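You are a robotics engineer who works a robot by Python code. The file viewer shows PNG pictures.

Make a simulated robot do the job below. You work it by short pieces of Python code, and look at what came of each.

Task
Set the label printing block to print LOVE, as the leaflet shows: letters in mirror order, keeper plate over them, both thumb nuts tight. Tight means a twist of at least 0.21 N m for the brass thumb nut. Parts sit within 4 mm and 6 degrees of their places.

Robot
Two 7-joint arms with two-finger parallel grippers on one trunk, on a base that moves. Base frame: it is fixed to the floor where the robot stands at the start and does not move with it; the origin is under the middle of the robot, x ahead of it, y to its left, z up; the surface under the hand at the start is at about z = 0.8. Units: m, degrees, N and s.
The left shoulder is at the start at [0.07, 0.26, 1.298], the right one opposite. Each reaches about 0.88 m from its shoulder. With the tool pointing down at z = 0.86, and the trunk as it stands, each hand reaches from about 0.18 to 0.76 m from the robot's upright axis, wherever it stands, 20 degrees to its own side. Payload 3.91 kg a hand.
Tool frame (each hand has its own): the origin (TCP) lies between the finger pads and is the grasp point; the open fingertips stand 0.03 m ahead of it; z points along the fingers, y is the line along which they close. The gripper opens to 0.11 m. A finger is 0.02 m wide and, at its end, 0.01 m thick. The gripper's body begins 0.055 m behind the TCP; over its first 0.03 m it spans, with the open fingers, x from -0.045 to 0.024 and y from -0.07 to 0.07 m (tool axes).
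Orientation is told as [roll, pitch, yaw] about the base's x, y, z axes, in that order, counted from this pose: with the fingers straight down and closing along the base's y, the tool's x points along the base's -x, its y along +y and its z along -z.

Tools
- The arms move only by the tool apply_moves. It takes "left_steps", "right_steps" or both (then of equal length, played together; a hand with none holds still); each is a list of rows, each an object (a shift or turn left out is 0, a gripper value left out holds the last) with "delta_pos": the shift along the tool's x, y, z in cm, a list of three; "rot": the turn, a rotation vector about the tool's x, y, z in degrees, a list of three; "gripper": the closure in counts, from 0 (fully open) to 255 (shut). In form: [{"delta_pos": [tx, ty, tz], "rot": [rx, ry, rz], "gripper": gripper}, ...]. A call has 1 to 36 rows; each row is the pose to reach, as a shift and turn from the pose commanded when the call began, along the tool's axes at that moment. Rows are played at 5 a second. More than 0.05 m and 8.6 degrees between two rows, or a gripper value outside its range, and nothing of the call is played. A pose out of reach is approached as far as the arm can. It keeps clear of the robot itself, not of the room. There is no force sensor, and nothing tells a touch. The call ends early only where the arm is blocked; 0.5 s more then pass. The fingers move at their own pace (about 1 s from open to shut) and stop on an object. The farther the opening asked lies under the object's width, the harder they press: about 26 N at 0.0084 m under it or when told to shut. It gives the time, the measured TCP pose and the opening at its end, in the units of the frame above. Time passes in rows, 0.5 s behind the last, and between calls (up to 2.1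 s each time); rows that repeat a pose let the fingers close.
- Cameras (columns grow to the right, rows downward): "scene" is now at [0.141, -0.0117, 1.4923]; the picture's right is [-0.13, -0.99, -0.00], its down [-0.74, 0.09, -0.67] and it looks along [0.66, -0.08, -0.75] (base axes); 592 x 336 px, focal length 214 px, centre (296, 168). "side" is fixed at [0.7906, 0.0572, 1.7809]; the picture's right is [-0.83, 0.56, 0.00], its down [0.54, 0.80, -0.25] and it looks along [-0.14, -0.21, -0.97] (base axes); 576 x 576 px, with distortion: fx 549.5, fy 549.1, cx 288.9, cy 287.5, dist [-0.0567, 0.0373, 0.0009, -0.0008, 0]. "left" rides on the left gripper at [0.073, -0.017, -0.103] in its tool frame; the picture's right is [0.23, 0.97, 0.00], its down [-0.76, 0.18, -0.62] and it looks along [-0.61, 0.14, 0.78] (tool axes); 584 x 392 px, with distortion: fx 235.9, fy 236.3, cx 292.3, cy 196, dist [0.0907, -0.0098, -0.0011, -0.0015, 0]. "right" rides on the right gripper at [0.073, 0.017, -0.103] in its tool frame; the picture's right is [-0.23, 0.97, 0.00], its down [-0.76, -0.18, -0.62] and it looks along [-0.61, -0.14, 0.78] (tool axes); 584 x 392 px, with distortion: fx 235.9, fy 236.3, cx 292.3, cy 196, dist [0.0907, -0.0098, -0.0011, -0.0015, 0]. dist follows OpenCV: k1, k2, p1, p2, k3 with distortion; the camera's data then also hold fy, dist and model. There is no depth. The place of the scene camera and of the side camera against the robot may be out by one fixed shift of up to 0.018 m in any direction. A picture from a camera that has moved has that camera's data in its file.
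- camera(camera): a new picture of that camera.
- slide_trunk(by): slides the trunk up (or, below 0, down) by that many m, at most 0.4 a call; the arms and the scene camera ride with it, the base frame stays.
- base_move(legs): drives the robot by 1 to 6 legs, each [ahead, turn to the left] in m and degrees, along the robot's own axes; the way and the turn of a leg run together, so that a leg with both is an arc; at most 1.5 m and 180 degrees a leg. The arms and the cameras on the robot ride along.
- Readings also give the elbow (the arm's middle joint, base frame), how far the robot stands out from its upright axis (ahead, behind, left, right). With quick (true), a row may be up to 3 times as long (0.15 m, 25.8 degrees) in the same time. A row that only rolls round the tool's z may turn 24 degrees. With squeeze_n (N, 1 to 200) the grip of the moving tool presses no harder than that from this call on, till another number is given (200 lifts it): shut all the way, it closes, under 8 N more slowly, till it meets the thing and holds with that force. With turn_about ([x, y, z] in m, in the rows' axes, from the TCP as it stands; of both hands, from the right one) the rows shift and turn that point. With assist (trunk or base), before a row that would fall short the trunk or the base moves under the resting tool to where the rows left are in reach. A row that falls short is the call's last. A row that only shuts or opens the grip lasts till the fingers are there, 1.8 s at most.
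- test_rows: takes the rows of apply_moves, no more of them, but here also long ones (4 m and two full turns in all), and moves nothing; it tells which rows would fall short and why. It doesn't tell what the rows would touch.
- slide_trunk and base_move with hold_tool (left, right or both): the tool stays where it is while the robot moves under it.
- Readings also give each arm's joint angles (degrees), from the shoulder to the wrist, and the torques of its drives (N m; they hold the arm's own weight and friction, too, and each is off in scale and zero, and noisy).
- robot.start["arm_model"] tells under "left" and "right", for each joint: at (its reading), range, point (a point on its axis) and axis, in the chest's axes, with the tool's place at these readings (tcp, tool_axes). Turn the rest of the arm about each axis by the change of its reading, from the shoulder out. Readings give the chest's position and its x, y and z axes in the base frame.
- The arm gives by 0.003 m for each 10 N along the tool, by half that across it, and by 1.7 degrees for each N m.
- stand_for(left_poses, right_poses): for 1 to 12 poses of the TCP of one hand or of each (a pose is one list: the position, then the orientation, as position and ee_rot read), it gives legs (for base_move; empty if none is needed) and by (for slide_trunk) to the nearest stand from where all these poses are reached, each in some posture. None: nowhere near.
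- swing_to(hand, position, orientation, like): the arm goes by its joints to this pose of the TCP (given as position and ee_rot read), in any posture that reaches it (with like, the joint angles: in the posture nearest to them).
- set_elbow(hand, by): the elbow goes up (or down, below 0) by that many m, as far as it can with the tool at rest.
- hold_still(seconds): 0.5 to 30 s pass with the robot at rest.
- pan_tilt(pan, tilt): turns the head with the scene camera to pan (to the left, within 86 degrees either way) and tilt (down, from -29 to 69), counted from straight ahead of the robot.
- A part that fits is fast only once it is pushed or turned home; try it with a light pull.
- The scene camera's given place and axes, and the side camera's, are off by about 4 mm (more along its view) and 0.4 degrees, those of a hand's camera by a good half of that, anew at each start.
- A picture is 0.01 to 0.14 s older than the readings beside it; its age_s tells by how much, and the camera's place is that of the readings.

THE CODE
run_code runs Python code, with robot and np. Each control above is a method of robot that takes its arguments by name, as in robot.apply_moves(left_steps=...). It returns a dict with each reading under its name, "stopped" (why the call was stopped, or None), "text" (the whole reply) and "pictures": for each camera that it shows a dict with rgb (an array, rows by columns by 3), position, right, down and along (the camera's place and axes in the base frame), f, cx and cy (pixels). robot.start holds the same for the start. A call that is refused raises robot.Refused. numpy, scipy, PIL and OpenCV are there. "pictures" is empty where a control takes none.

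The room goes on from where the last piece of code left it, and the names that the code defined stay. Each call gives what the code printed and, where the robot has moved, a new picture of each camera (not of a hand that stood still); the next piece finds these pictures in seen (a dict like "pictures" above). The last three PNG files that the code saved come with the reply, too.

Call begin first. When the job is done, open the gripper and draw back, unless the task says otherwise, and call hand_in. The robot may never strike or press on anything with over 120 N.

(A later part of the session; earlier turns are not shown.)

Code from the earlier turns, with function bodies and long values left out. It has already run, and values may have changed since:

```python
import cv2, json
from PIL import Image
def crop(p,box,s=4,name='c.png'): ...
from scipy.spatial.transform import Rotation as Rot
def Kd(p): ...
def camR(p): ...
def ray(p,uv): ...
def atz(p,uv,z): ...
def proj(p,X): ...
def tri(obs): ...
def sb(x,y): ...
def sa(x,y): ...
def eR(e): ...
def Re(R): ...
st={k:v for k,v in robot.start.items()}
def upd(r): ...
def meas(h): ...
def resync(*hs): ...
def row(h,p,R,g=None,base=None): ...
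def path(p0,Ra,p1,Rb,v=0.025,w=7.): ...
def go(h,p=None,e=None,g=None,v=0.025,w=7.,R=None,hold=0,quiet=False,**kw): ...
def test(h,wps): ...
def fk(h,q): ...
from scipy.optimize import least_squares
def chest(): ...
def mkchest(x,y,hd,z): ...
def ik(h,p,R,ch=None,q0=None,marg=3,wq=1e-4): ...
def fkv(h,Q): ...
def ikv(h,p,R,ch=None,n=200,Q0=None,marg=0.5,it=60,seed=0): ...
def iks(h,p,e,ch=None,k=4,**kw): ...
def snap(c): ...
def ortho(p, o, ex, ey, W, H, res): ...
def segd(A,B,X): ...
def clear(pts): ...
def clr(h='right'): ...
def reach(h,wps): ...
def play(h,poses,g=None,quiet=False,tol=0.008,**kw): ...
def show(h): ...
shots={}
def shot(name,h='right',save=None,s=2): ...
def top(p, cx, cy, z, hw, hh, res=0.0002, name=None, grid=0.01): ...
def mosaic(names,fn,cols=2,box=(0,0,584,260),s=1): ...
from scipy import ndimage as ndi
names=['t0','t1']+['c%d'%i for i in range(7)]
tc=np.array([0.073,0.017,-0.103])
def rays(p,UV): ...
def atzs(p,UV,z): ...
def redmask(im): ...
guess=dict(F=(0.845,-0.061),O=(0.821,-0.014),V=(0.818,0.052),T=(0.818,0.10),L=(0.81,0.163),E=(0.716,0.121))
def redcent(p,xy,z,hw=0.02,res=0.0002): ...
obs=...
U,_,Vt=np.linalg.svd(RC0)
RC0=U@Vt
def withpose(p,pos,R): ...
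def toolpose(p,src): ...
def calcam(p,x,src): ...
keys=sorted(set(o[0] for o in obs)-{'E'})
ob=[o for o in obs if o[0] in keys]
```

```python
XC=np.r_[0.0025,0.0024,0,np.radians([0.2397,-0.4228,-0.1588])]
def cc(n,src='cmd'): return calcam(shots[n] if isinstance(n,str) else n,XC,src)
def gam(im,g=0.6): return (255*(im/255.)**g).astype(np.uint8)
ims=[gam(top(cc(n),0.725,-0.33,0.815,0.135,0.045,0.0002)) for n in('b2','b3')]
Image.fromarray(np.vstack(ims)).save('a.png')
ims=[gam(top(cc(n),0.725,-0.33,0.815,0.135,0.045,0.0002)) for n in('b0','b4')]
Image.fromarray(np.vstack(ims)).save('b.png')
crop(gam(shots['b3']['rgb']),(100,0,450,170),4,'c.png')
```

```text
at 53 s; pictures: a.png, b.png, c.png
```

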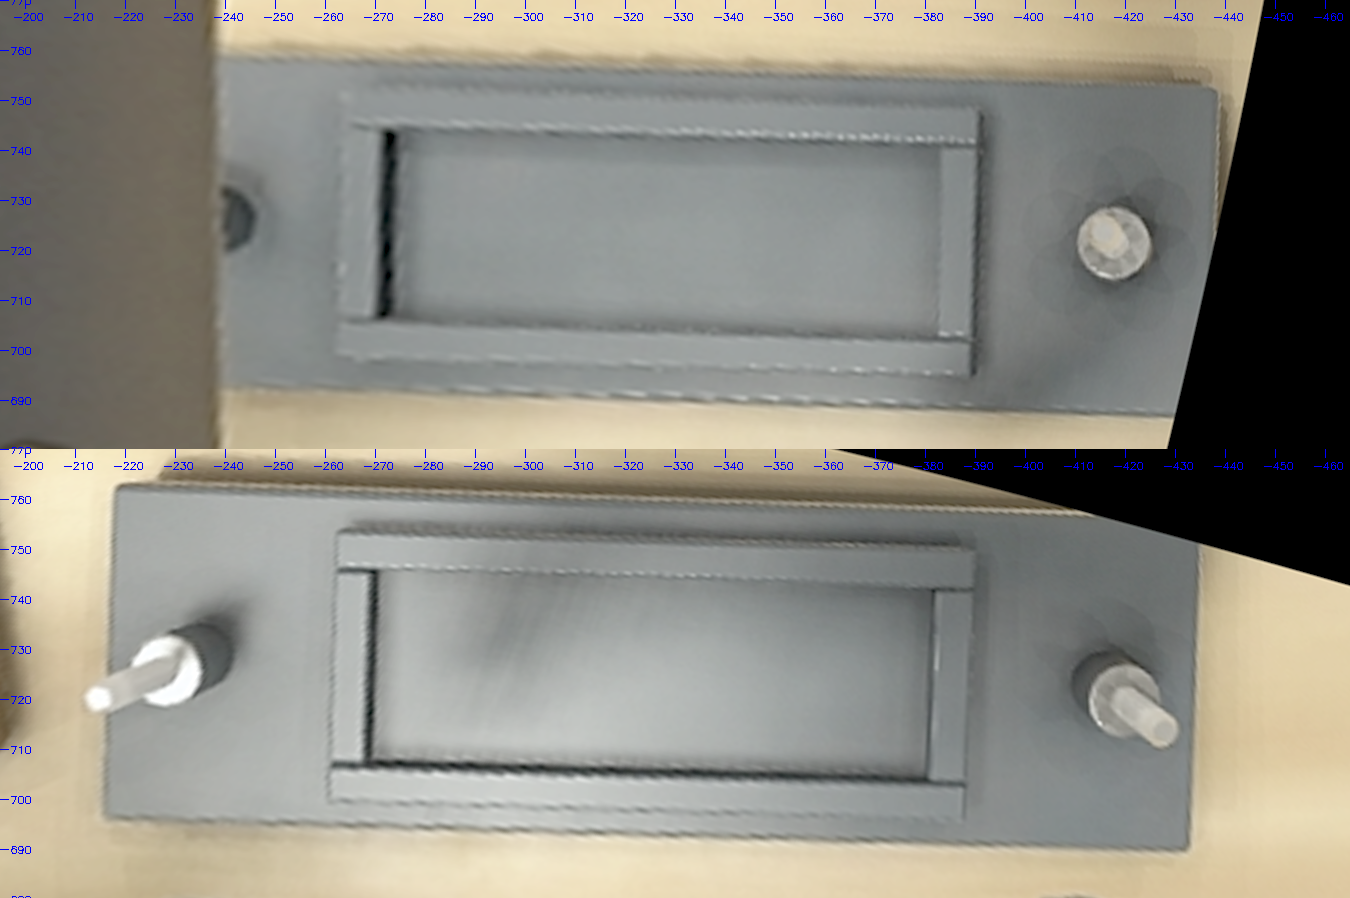

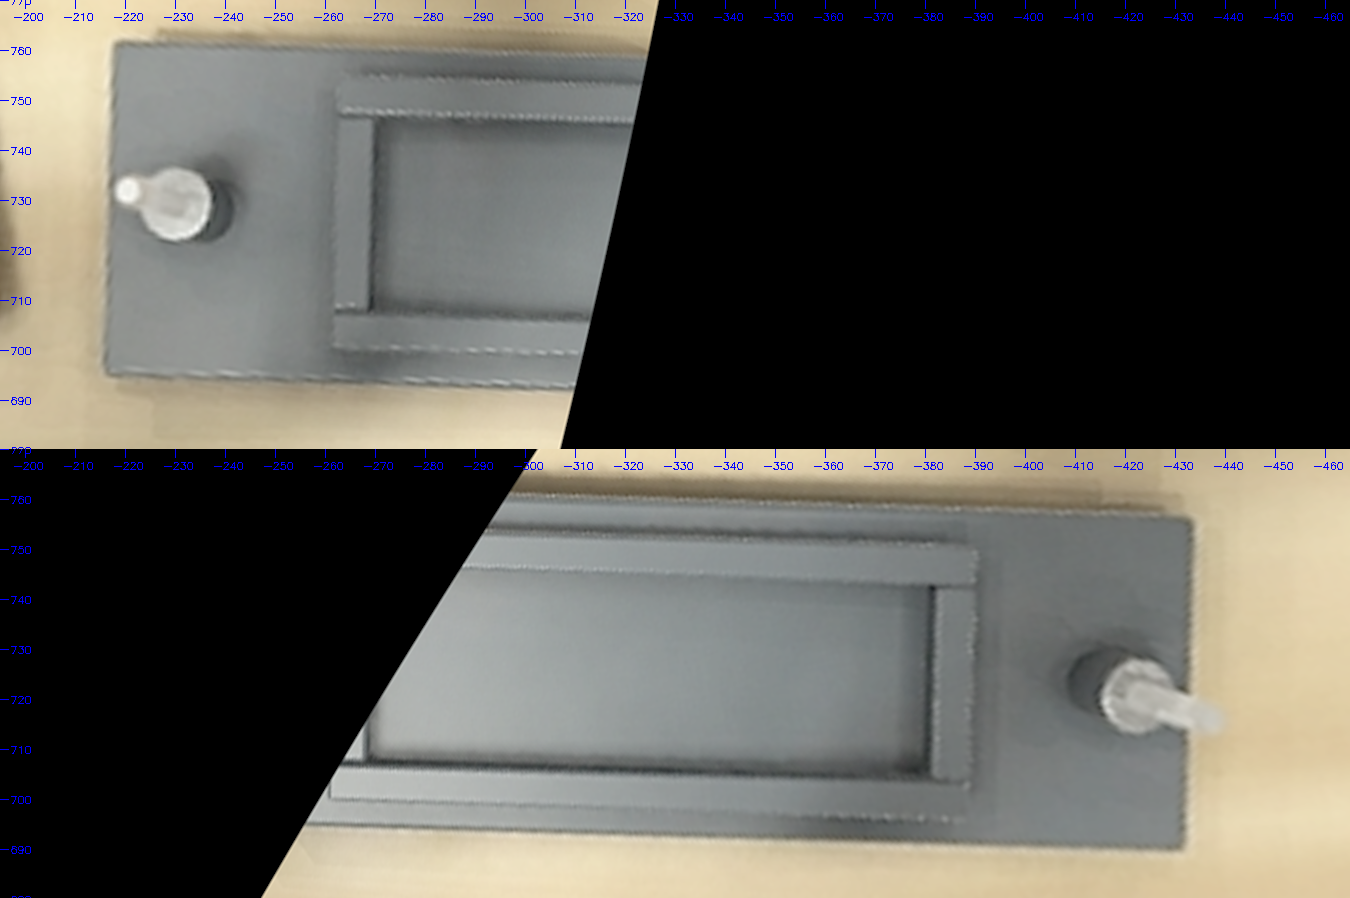

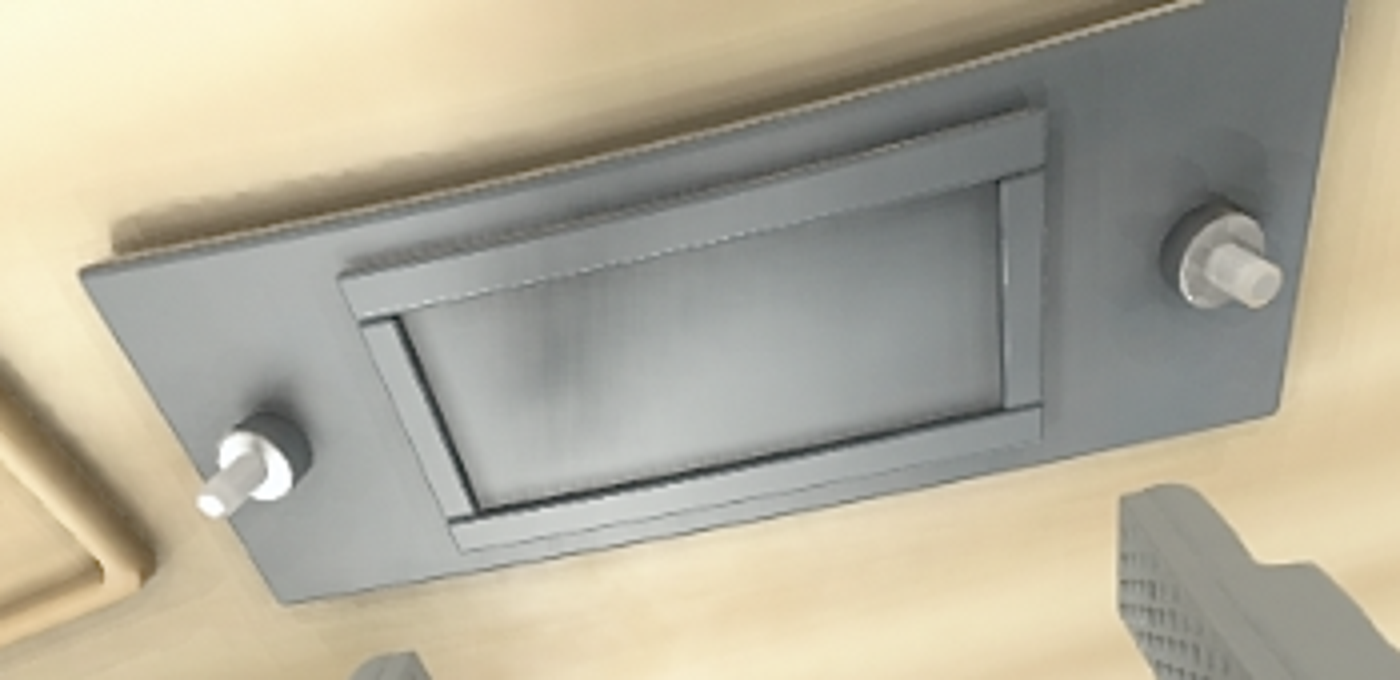

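```python
def topr(p,cx,cy,z,hd,hw,hh,res=0.0001,grid=0.005):
    # view from above with heading hd up; ticks in mm from centre (right +, up +)
    a=np.radians(hd);up=np.array([np.cos(a),np.sin(a),0]);rt=np.array([np.sin(a),-np.cos(a),0])
    W=int(round(2*hw/res));H=int(round(2*hh/res))
    im=ortho(p,np.array([cx,cy,z])+up*hh-rt*hw,rt,-up,W,H,res).copy()
    if grid:
        for k in range(-int(hw/grid),int(hw/grid)+1):
            u=int(round((hw+k*grid)/res));cv2.line(im,(u,0),(u,7),(0,0,255),1);cv2.putText(im,'%d'%round(k*grid*1000),(u-8,19),0,0.35,(0,0,255),1)
        for k in range(-int(hh/grid),int(hh/grid)+1):
            v=int(round((hh-k*grid)/res));cv2.line(im,(0,v),(7,v),(0,0,255),1);cv2.putText(im,'%d'%round(k*grid*1000),(9,v+4),0,0.35,(0,0,255),1)
    return im
def grid_(ims,cols,fn):
    ims=list(ims)
    while len(ims)%cols: ims.append(np.zeros_like(ims[0]))
    Image.fromarray(np.vstack([np.hstack(ims[i:i+cols]) for i in range(0,len(ims),cols)])).save(fn)
LT=dict(L=[0.811,0.164,-124],O=[0.8247,-0.0173,-148],V=[0.8206,0.0495,-152],E=[0.722,0.118,56])
vw=dict(L=['c0','c1','t1'],O=['c3','c4','c5'],V=['c2','t1','c6'],E=['c0','c2','c6'])
grid_([topr(cc(n),*LT[k][:2],0.8375,LT[k][2],0.028,0.028,0.000125) for k in 'LO' for n in vw[k]],3,'a.png')
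grid_([topr(cc(n),*LT[k][:2],0.8375,LT[k][2],0.028,0.028,0.000125) for k in 'VE' for n in vw[k]],3,'b.png')
```

```text
at 53 s; pictures: a.png, b.png
```

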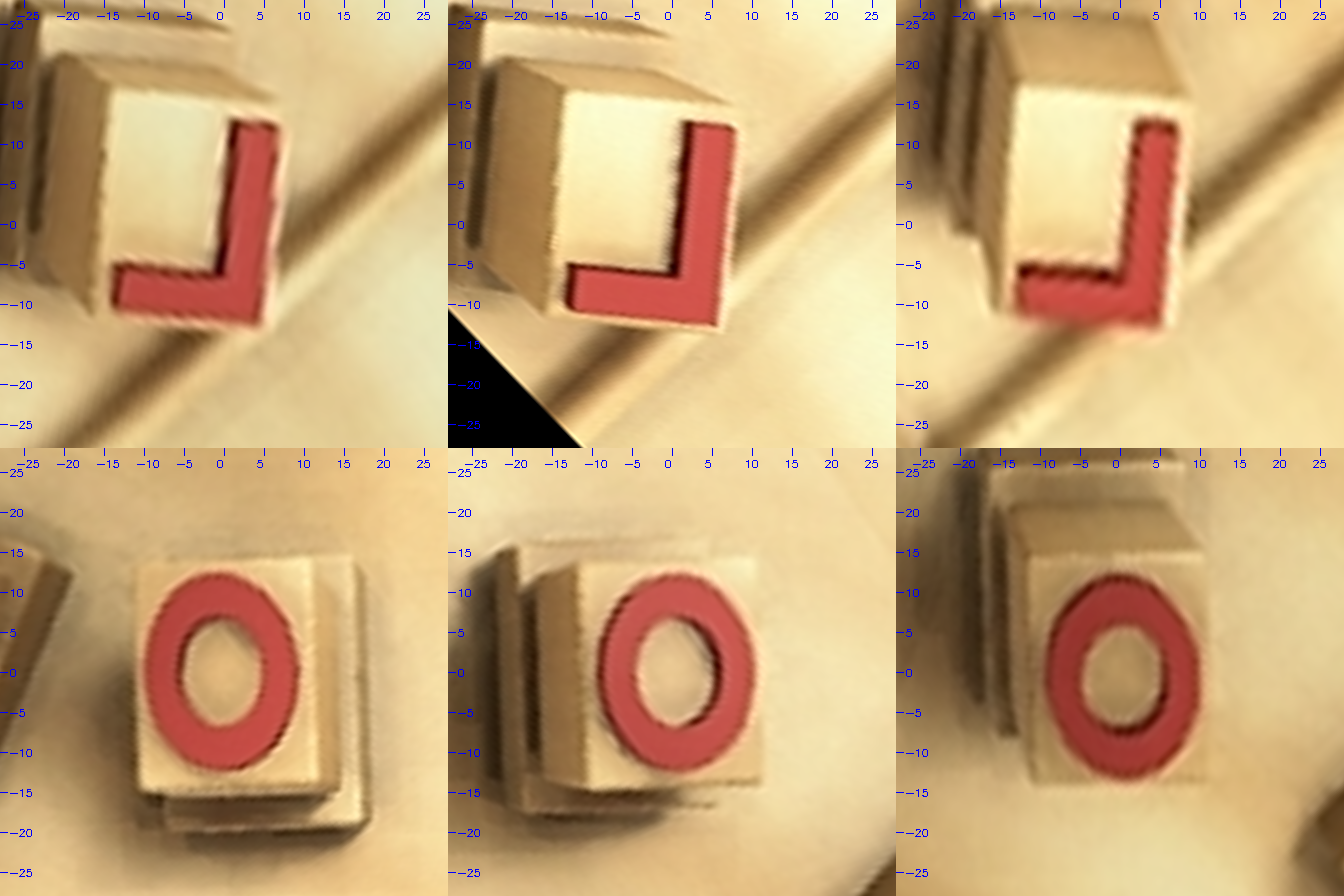

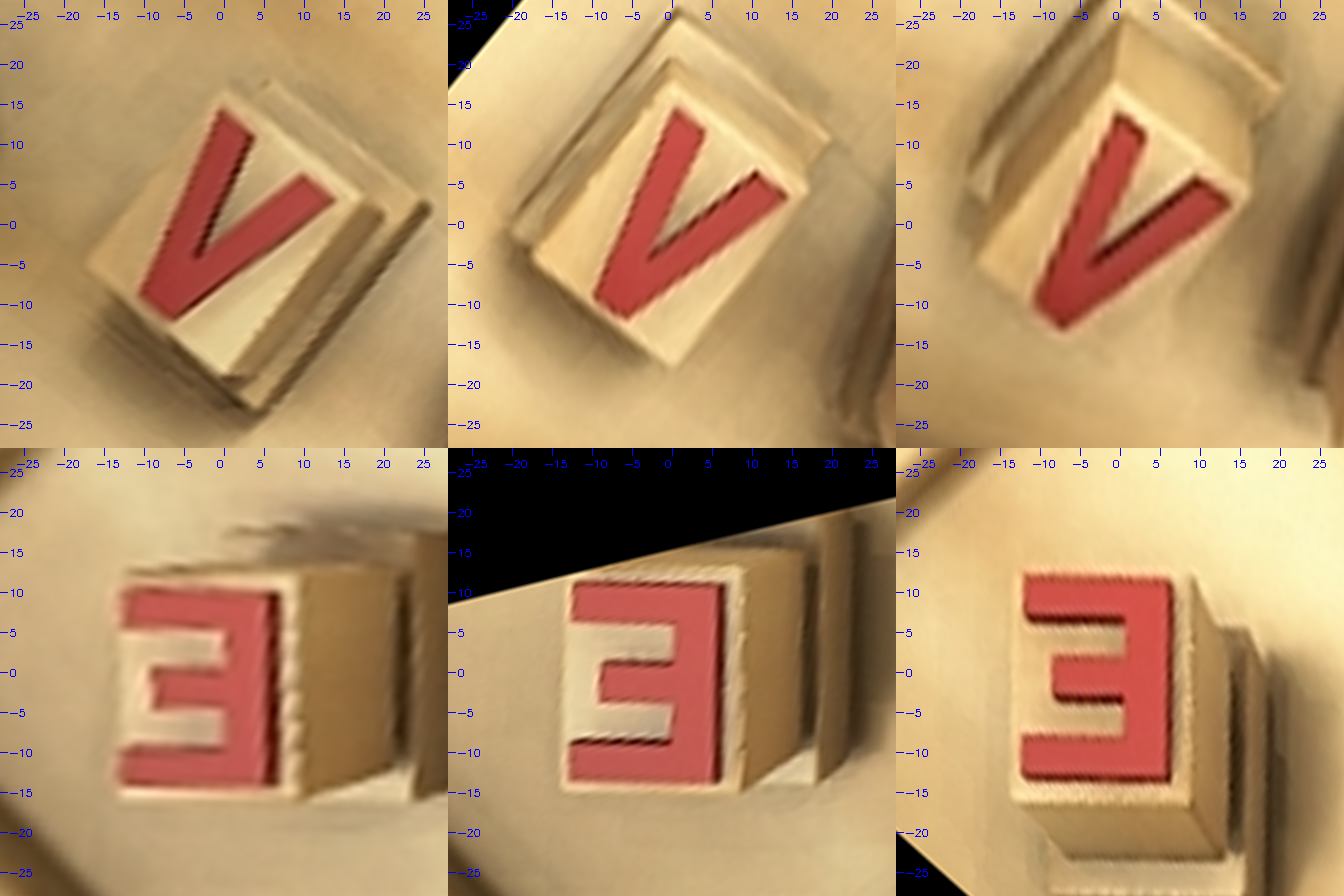

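```python
def w_(c,z,xy):
    a=np.radians(c[2]);up=np.array([np.cos(a),np.sin(a),0]);rt=np.array([np.sin(a),-np.cos(a),0])
    return np.array([c[0],c[1],z])+rt*xy[0]/1000+up*xy[1]/1000
def trio(c,z,d): return tri([(cc(n),proj(cc(n),w_(c,z,xy))[0]) for n,xy in d.items()])
print(trio(LT['V'],0.8375,dict(c2=(25.3,2.8),t1=(19.7,10.8),c6=(20.3,16))))
print(trio(LT['V'],0.8375,dict(c2=(5.8,18.2),t1=(0.5,25.7))))
print(trio(LT['V'],0.8375,dict(c2=(17,3.2),t1=(17,4.5),c6=(16.3,4.3))))
print(trio(LT['V'],0.8375,dict(c2=(13.8,3),t1=(14.4,3.6),c6=(13.8,2.6))))
LT['L']=[*w_(LT['L'],0,(-3,1))[:2],-129];LT['V']=[*w_(LT['V'],0,(0,-0.5))[:2],171];LT['E']=[*w_(LT['E'],0,(-3,-1))[:2],56]
vw=dict(L=['c0','c1','t1'],O=['c3','c4','c1'],V=['c2','t1','c1'],E=['c0','c2','c6'])
grid_([topr(cc(n),*LT[k][:2],0.815,LT[k][2],0.028,0.028,0.000125) for k in 'LO' for n in vw[k]],3,'a.png')
grid_([topr(cc(n),*LT[k][:2],0.815,LT[k][2],0.028,0.028,0.000125) for k in 'VE' for n in vw[k]],3,'b.png')
crop(shots['c1'],(100,0,440,130),4,'c.png')
```

```text
(array([0.8058, 0.0662, 0.8143]), [array([0.6, 0.9]), array([-0.5,  0.6]), array([ 0.6, -0.7])])
(array([0.8006, 0.0394, 0.8138]), [array([0.1, 0. ]), array([0.1, 0. ])])
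(array([0.8095, 0.0626, 0.8358]), [array([-0.2,  0.3]), array([-0.8,  0. ]), array([ 0.4, -0.3])])
(array([0.8112, 0.0604, 0.8382]), [array([-0.4,  0.3]), array([-0.8,  0.1]), array([ 0.2, -0.3])])
at 53 s; pictures: a.png, b.png, c.png
```

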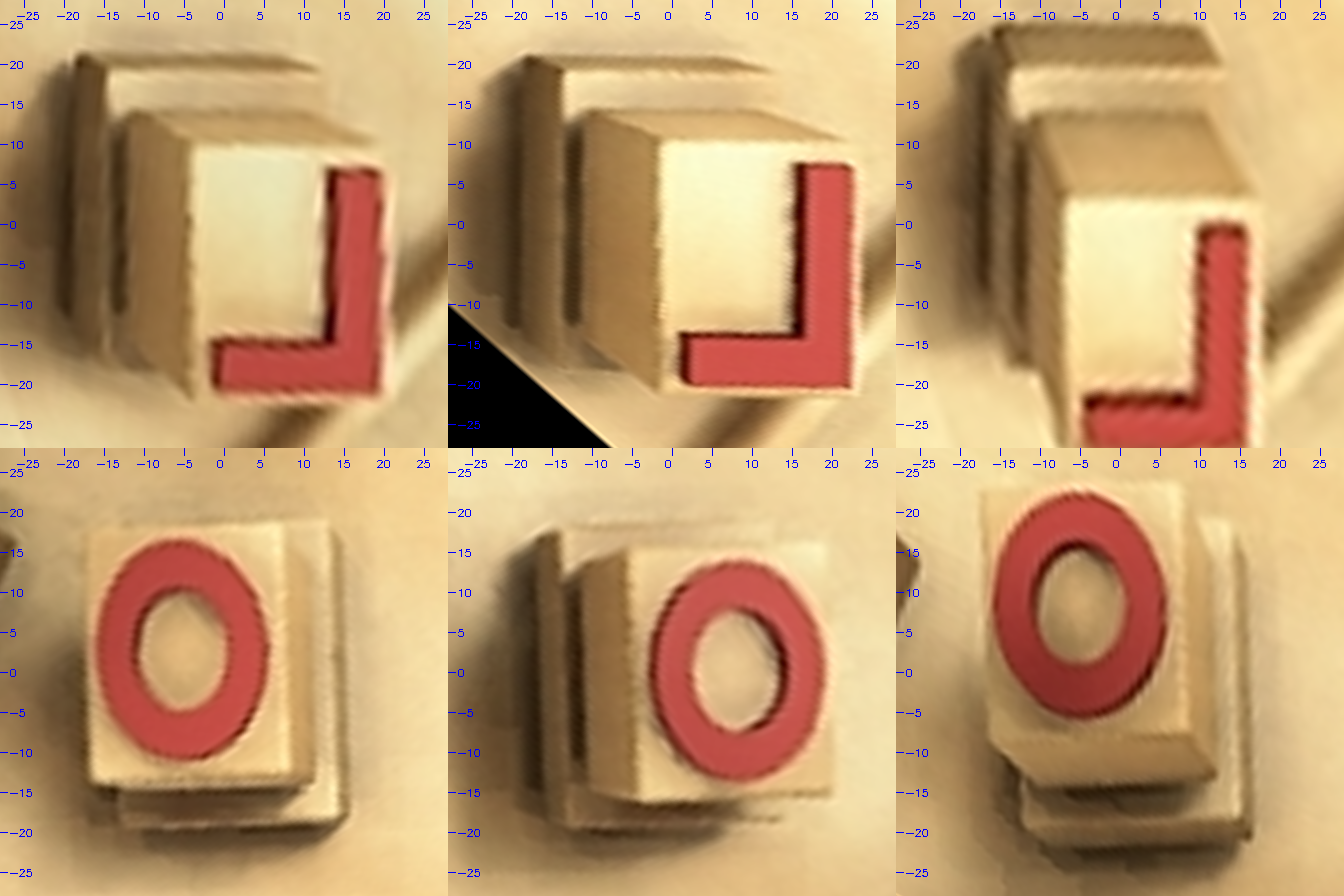

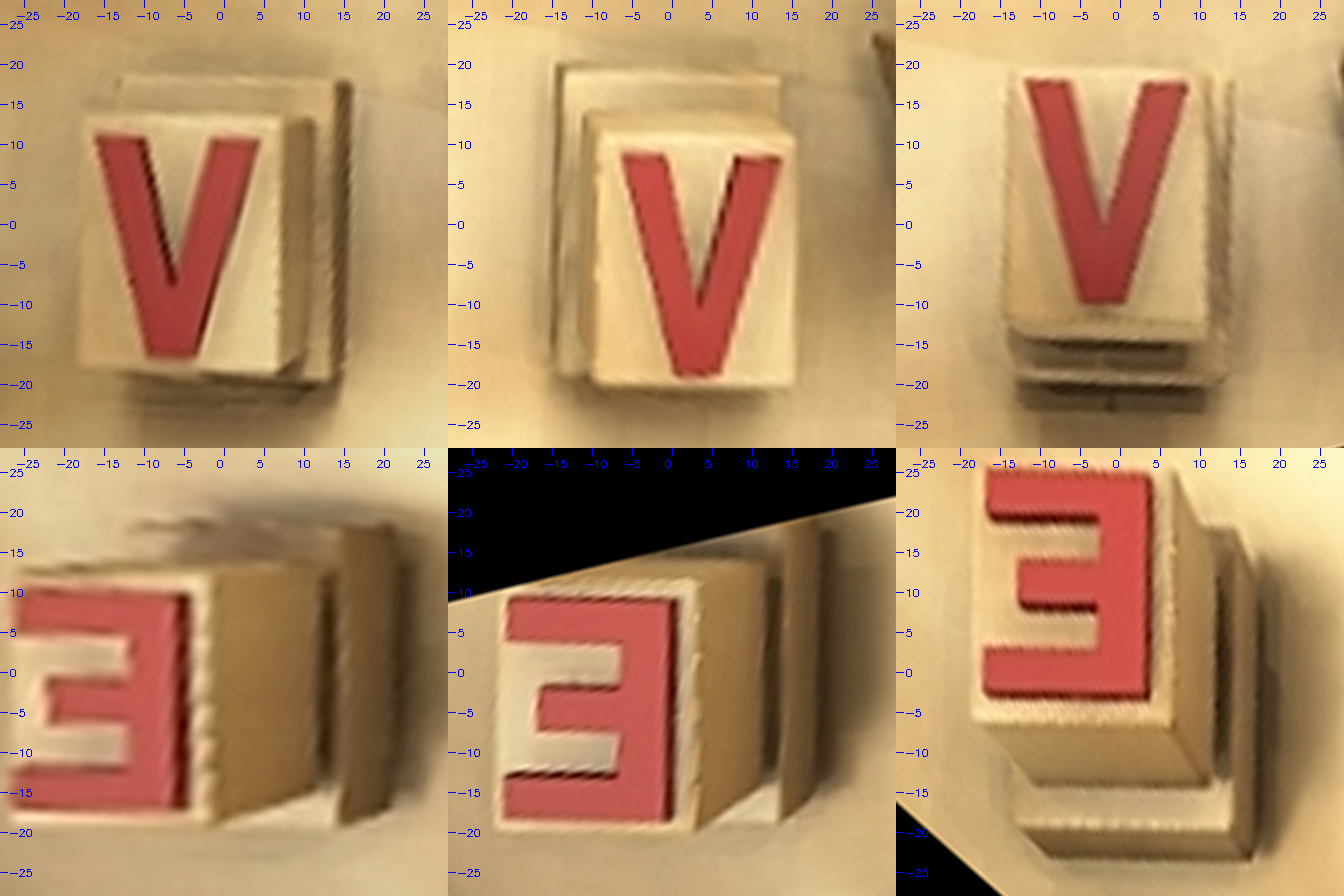

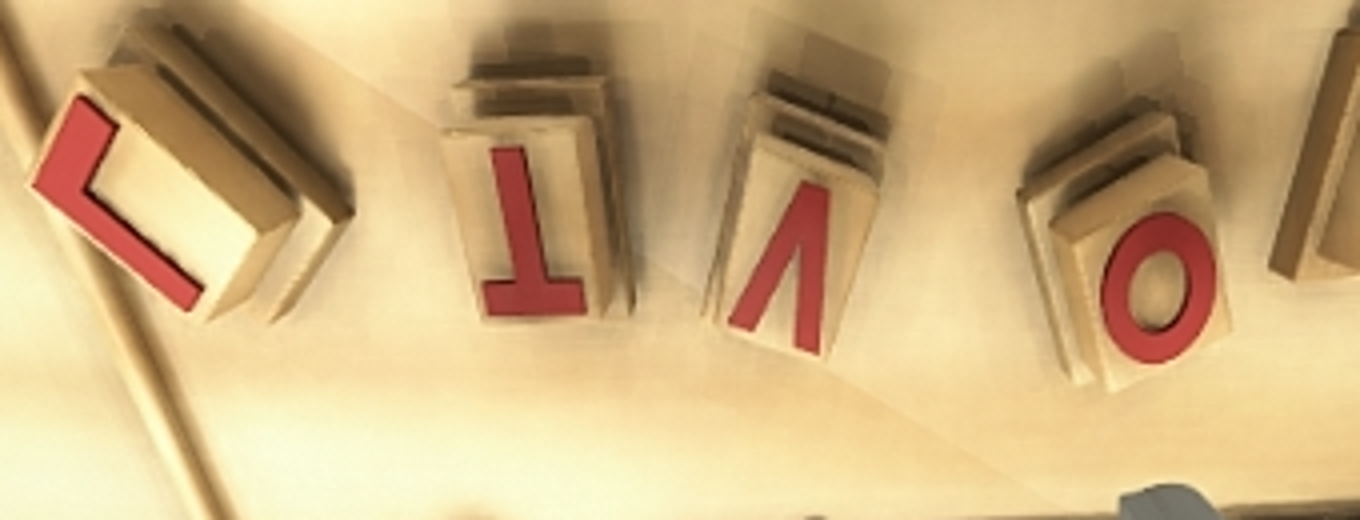

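```python
def G(gap): return int(round(255*(1-gap/0.11)))
def rect(im,c,w,h,res,col=(0,255,0),ang=0):
    H,W=im.shape[:2];a=np.radians(ang);Rm=np.array([[np.cos(a),-np.sin(a)],[np.sin(a),np.cos(a)]])
    P_=np.array([[-w,-h],[w,-h],[w,h],[-w,h]])/2@Rm.T+np.array(c)
    pts=np.c_[W/2+P_[:,0]/1000/res,H/2-P_[:,1]/1000/res]
    cv2.polylines(im,[np.round(pts*16).astype(np.int32)],True,col,1,cv2.LINE_AA,4);return im
def lview(p,k,fn='a.png'):
    q=cc(p);res=0.0001
    a=topr(q,*LT[k][:2],0.8385,LT[k][2],0.032,0.032,res);rect(a,(0,0),19,25,res)
    b=topr(q,*LT[k][:2],0.8148,LT[k][2],0.032,0.032,res);rect(b,(0,0),27,38,res)
    grid_([a,b],2,fn)
go('right',(0.78,-0.25,0.93),(0,0,180),g=G(0.05),w=8.4)
go('right',(0.80,0.0,0.93),(0,0,141),w=8.4)
go('right',(*LT['L'][:2],0.92),(0,0,141))
go('right',(*LT['L'][:2],0.88),(0,0,141),hold=4,v=0.015)
lview(shot('L0'),'L');print(LT['L'])
```

```text
right t 55.4 p [0.7832, -0.25, 0.931] e [0.1, 0.2, 179.8] gap 0.0503 q [ 45  92 -80  85 -55   4 -48] clr 0.13 err mm [3.2 0.  1. ] deg [-0.1 -0.2 -0.2]
right t 58.1 p [0.8004, 0.0005, 0.931] e [0.1, 0.2, 140.9] gap 0.0503 q [ 66  64 -80  78 -76  -8   9] clr 0.124 err mm [0.4 0.5 1. ] deg [-0.2  -0.09 -0.1 ]
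right t 60.0 p [0.8129, 0.1608, 0.9203] e [0.1, 0.1, 141.0] gap 0.0503 q [ 73  39 -86  48 -76  -6   5] clr 0.116 err mm [-0.  -0.7  0.3] deg [-0.14 -0.01 -0.  ]
right t 61.6 p [0.8139, 0.1615, 0.8801] e [0.1, 0.1, 141.0] gap 0.0503 q [ 70  36 -87  41 -71  -4   2] clr 0.094 err mm [1.  0.  0.1] deg [-0.14 -0.01 -0.  ]
[np.float64(0.8129279198141944), np.float64(0.16149338371703273), -129]
at 62 s; pictures: scene, right, side, a.png
```

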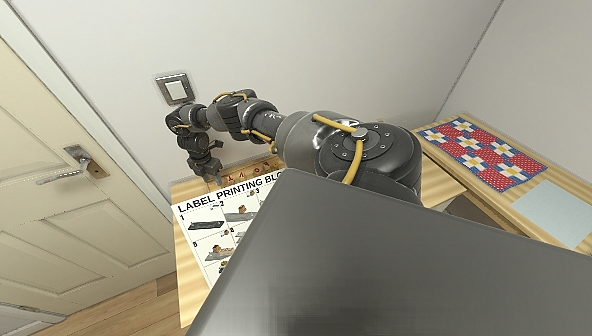

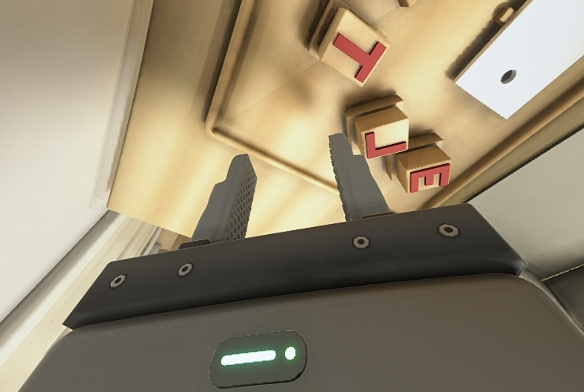

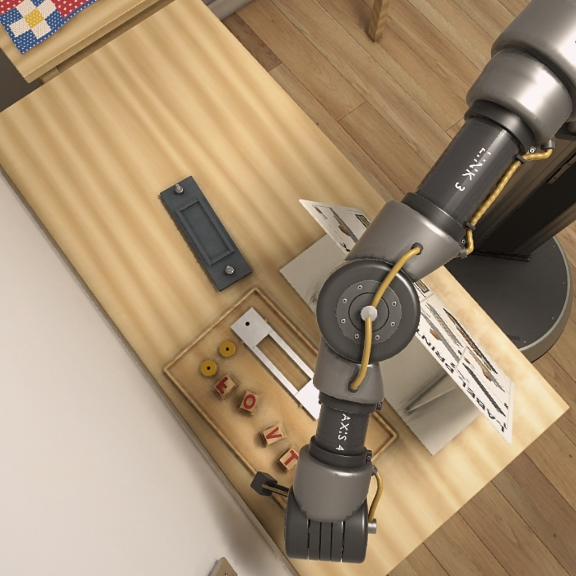

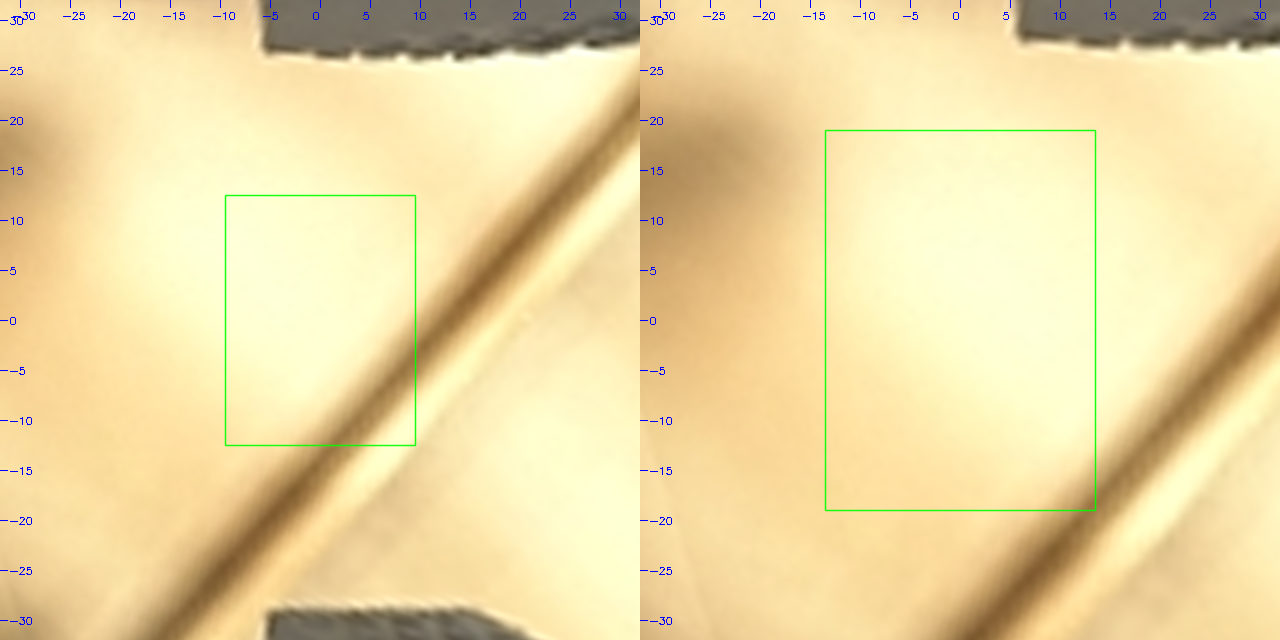

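```python
go('right',(*LT['L'][:2],0.93),(0,0,141),v=0.015)
go('right',(0.79,0.12,0.93),(0,0,146),hold=4)
shot('L1')
grid_([top(cc(n),0.775,0.12,0.8385,0.07,0.08,0.00032) for n in('c0','L0','L1')],3,'a.png')
```

```text
right t 63.0 p [0.8125, 0.1612, 0.9305] e [0.1, 0.1, 141.0] gap 0.0503 q [ 73  40 -85  50 -78  -6   6] clr 0.12 err mm [-0.4 -0.3  0.5] deg [-0.14 -0.01 -0.  ]
right t 64.4 p [0.7899, 0.1197, 0.9322] e [0.0, 0.3, 145.9] gap 0.0503 q [ 74  49 -90  69 -75  -6  12] clr 0.129 err mm [-0.1 -0.3  2.2] deg [-0.17 -0.25 -0.1 ]
at 64 s; pictures: scene, right, side, a.png
```

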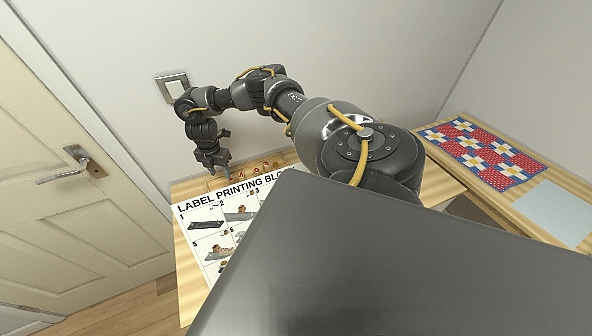

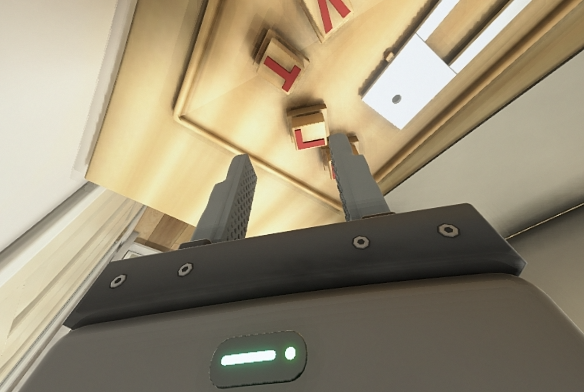

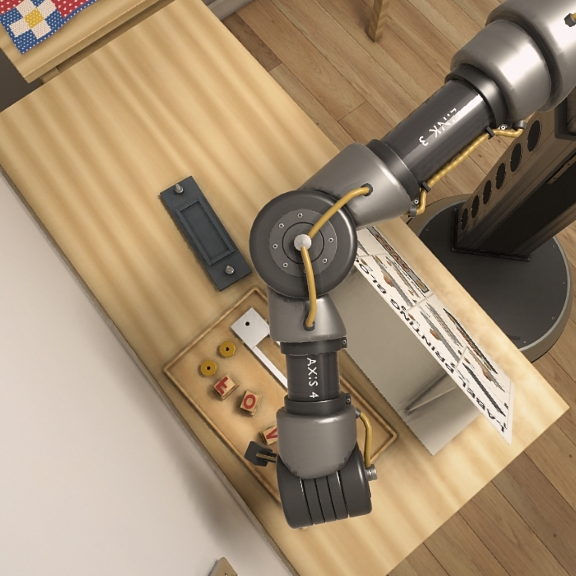

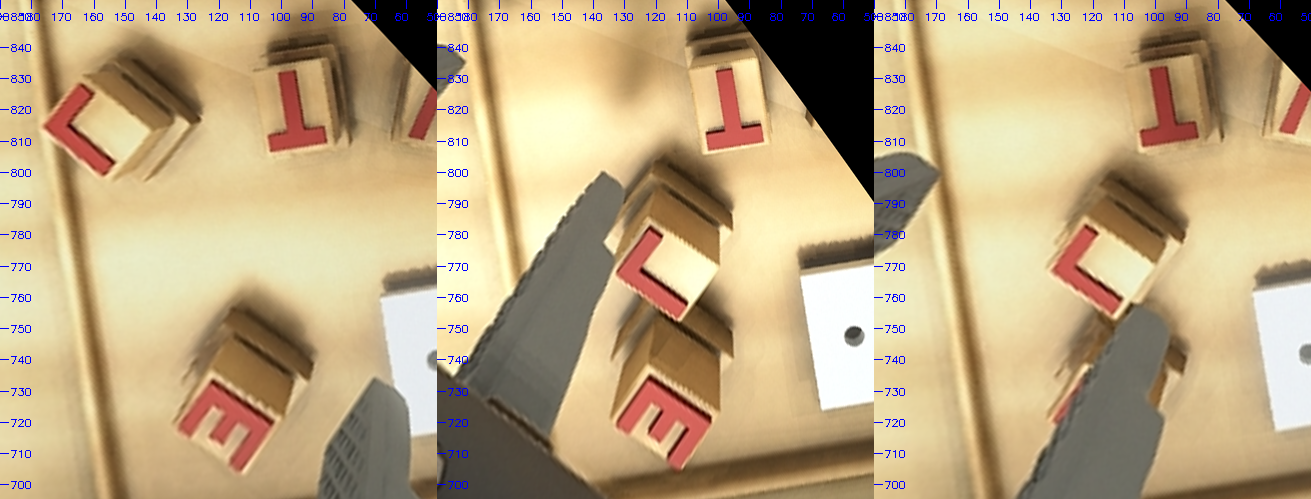

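```python
LT['L']=[0.768,0.1165,-129]
go('right',(*LT['L'][:2],0.92),(0,0,141))
go('right',(*LT['L'][:2],0.88),(0,0,141),hold=4,v=0.015)
lview(shot('L2'),'L')
```

```text
right t 65.1 p [0.7681, 0.1151, 0.9223] e [0.0, 0.2, 141.0] gap 0.0503 q [ 72  50 -88  75 -75  -8  20] clr 0.123 err mm [ 0.1 -1.4  2.3] deg [-0.13 -0.16  0.  ]
right t 66.6 p [0.7685, 0.1161, 0.8812] e [0.1, 0.2, 141.3] gap 0.0503 q [ 68  48 -91  70 -69  -8  17] clr 0.106 err mm [ 0.5 -0.4  1.2] deg [-0.2  -0.09  0.3 ]
at 67 s; pictures: scene, right, side, a.png
```

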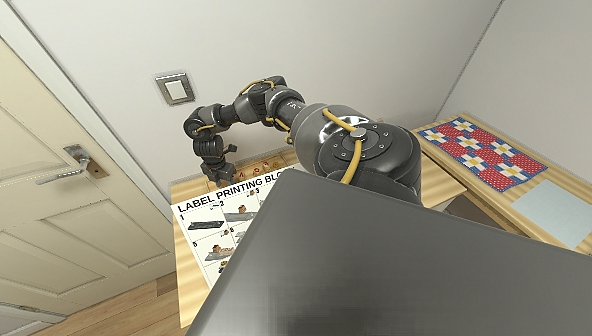

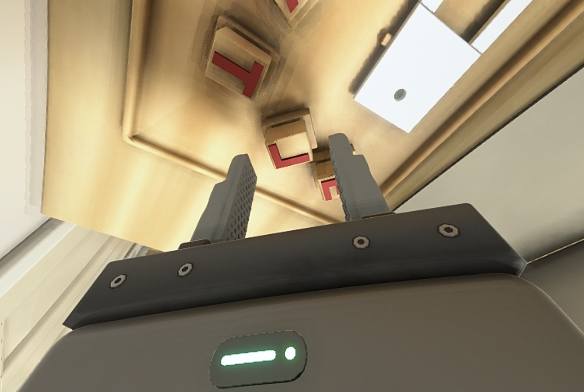

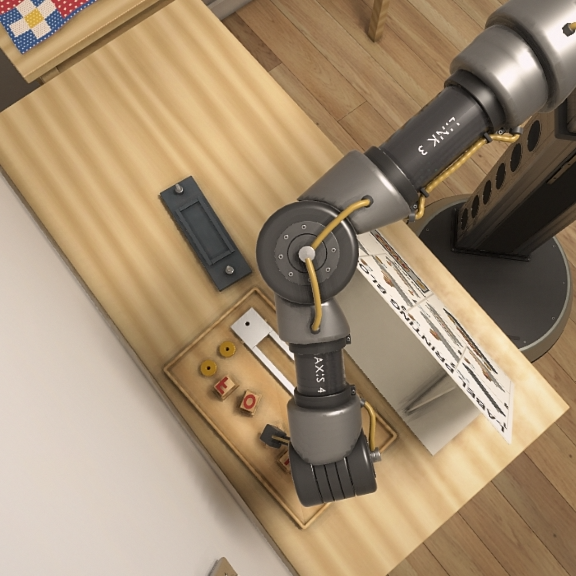

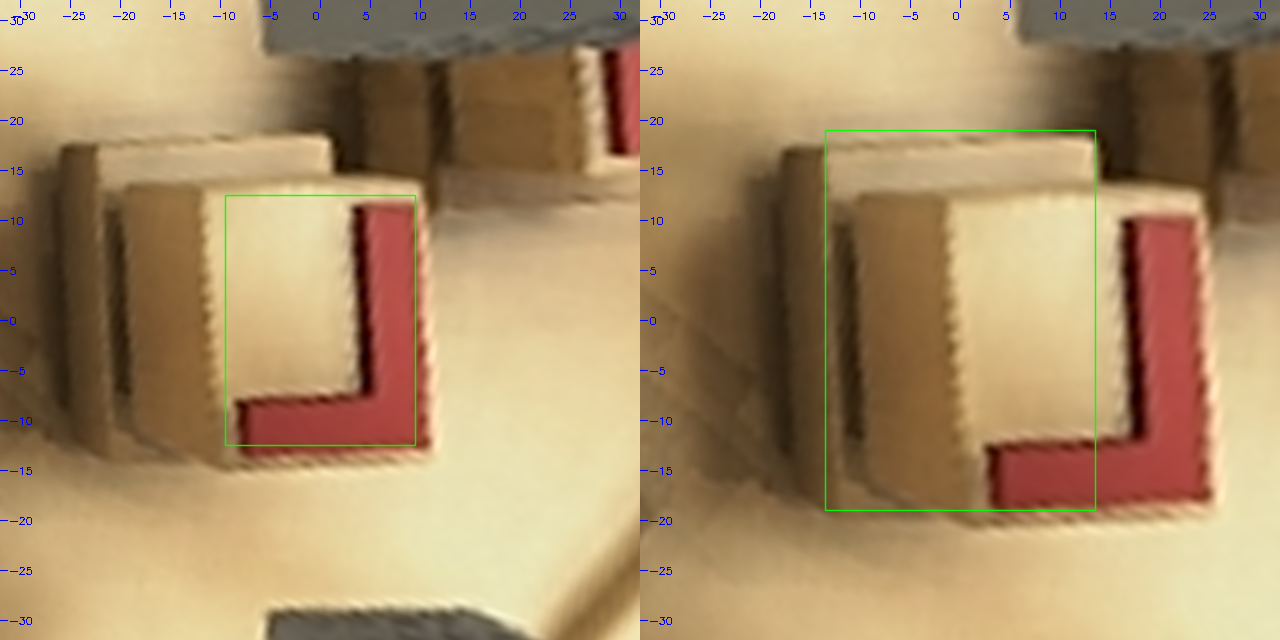

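```python
def adj(k,du,dv,da): LT[k]=[*w_(LT[k],0,(du,dv))[:2],LT[k][2]+da]
adj('L',1.0,-0.9,2.7)
go('right',(*LT['L'][:2],0.87),(0,0,LT['L'][2]+270),v=0.01)
go('right',(*LT['L'][:2],0.851),hold=3,v=0.006)
lview(shot('L3'),'L')
```

```text
right t 67.4 p [0.7675, 0.1159, 0.8711] e [0.3, 0.2, 143.8] gap 0.0503 q [ 68  47 -92  68 -68  -7  14] clr 0.101 err mm [-0.3 -1.9  1.1] deg [-0.36  0.02  0.1 ]
right t 68.8 p [0.7681, 0.1152, 0.8509] e [0.2, 0.2, 143.8] gap 0.0503 q [ 66  46 -92  65 -66  -7  12] clr 0.091 err mm [ 0.3 -2.6 -0.1] deg [-0.28 -0.04  0.1 ]
at 69 s; pictures: scene, right, side, a.png
```

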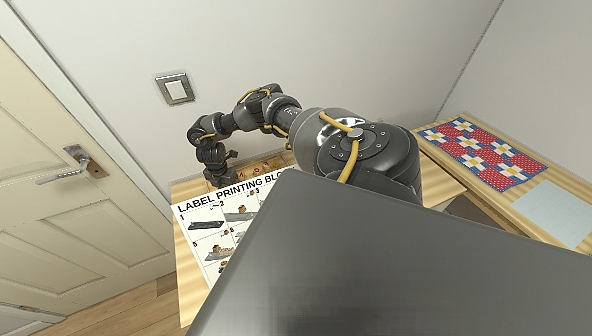

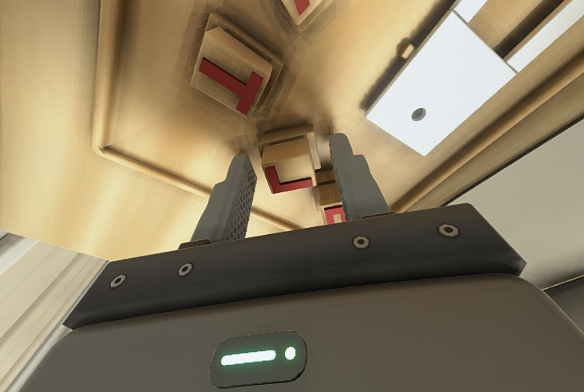

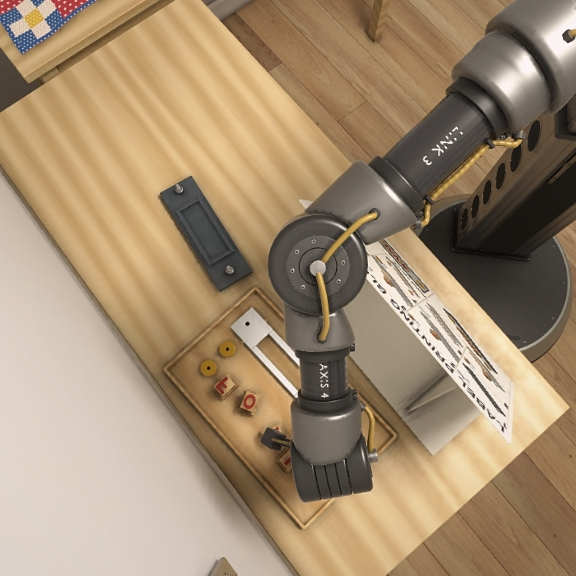

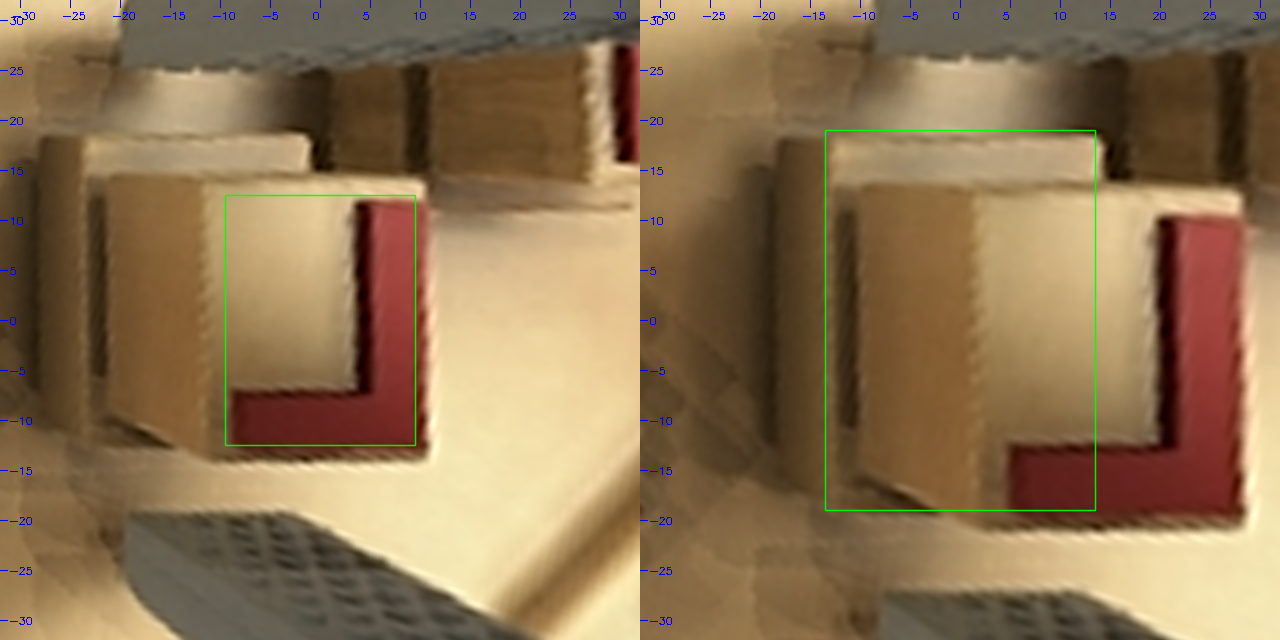

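```python
def grip(h,g,n=1,**kw):
    r=upd(robot.apply_moves(**{h+'_steps':[{'gripper':int(g)}]*n},**kw)); print('gap',st[h+'_finger_gap'],'t',st['time_s']); return r
def tview(p,zt,hw=0.032,hh=0.032,res=0.0001,c=(0,0)):
    # tool-frame view of the plane zt ahead of the TCP: up = tool +y, right = tool -x
    q=withpose(p,np.array([0,0,0.])+eR((0,0,-90))@(tc+XC[:3]),eR((0,0,-90))@Rot.from_rotvec(XC[3:6]).as_matrix()@RC0)
    return topr(q,c[1]/1000,-c[0]/1000,-zt,0,hw,hh,res)
def held(p,ztop,fn='a.png'):
    res=0.0001
    a=rect(tview(p,ztop),(0,0),19,25,res);b=rect(tview(p,ztop+0.0237),(0,0),27,38,res);grid_([a,b],2,fn)
grip('right',G(0.031));grip('right',255,3,squeeze_n=20)
shot('L4')
go('right',(*LT['L'][:2],0.87),v=0.007)
go('right',(*LT['L'][:2],0.925),v=0.02,hold=1)
held(shot('L5'),0.0125);held(shots['L4'],0.0125,'b.png')
```

```text
gap 0.0314 t 69.4
gap 0.0284 t 70.4
right t 71.4 p [0.7687, 0.1166, 0.8705] e [0.2, 0.1, 143.9] gap 0.0284 q [ 68  47 -91  68 -68  -7  14] clr 0.1 err mm [ 0.9 -1.2  0.5] deg [-0.22  0.04  0.2 ]
right t 72.5 p [0.7682, 0.1173, 0.9272] e [0.2, 0.1, 143.7] gap 0.0284 q [ 72  50 -89  74 -75  -8  18] clr 0.126 err mm [ 0.4 -0.5  2.2] deg [-0.22  0.04 -0.  ]
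at 73 s; pictures: scene, right, side, a.png, b.png
```

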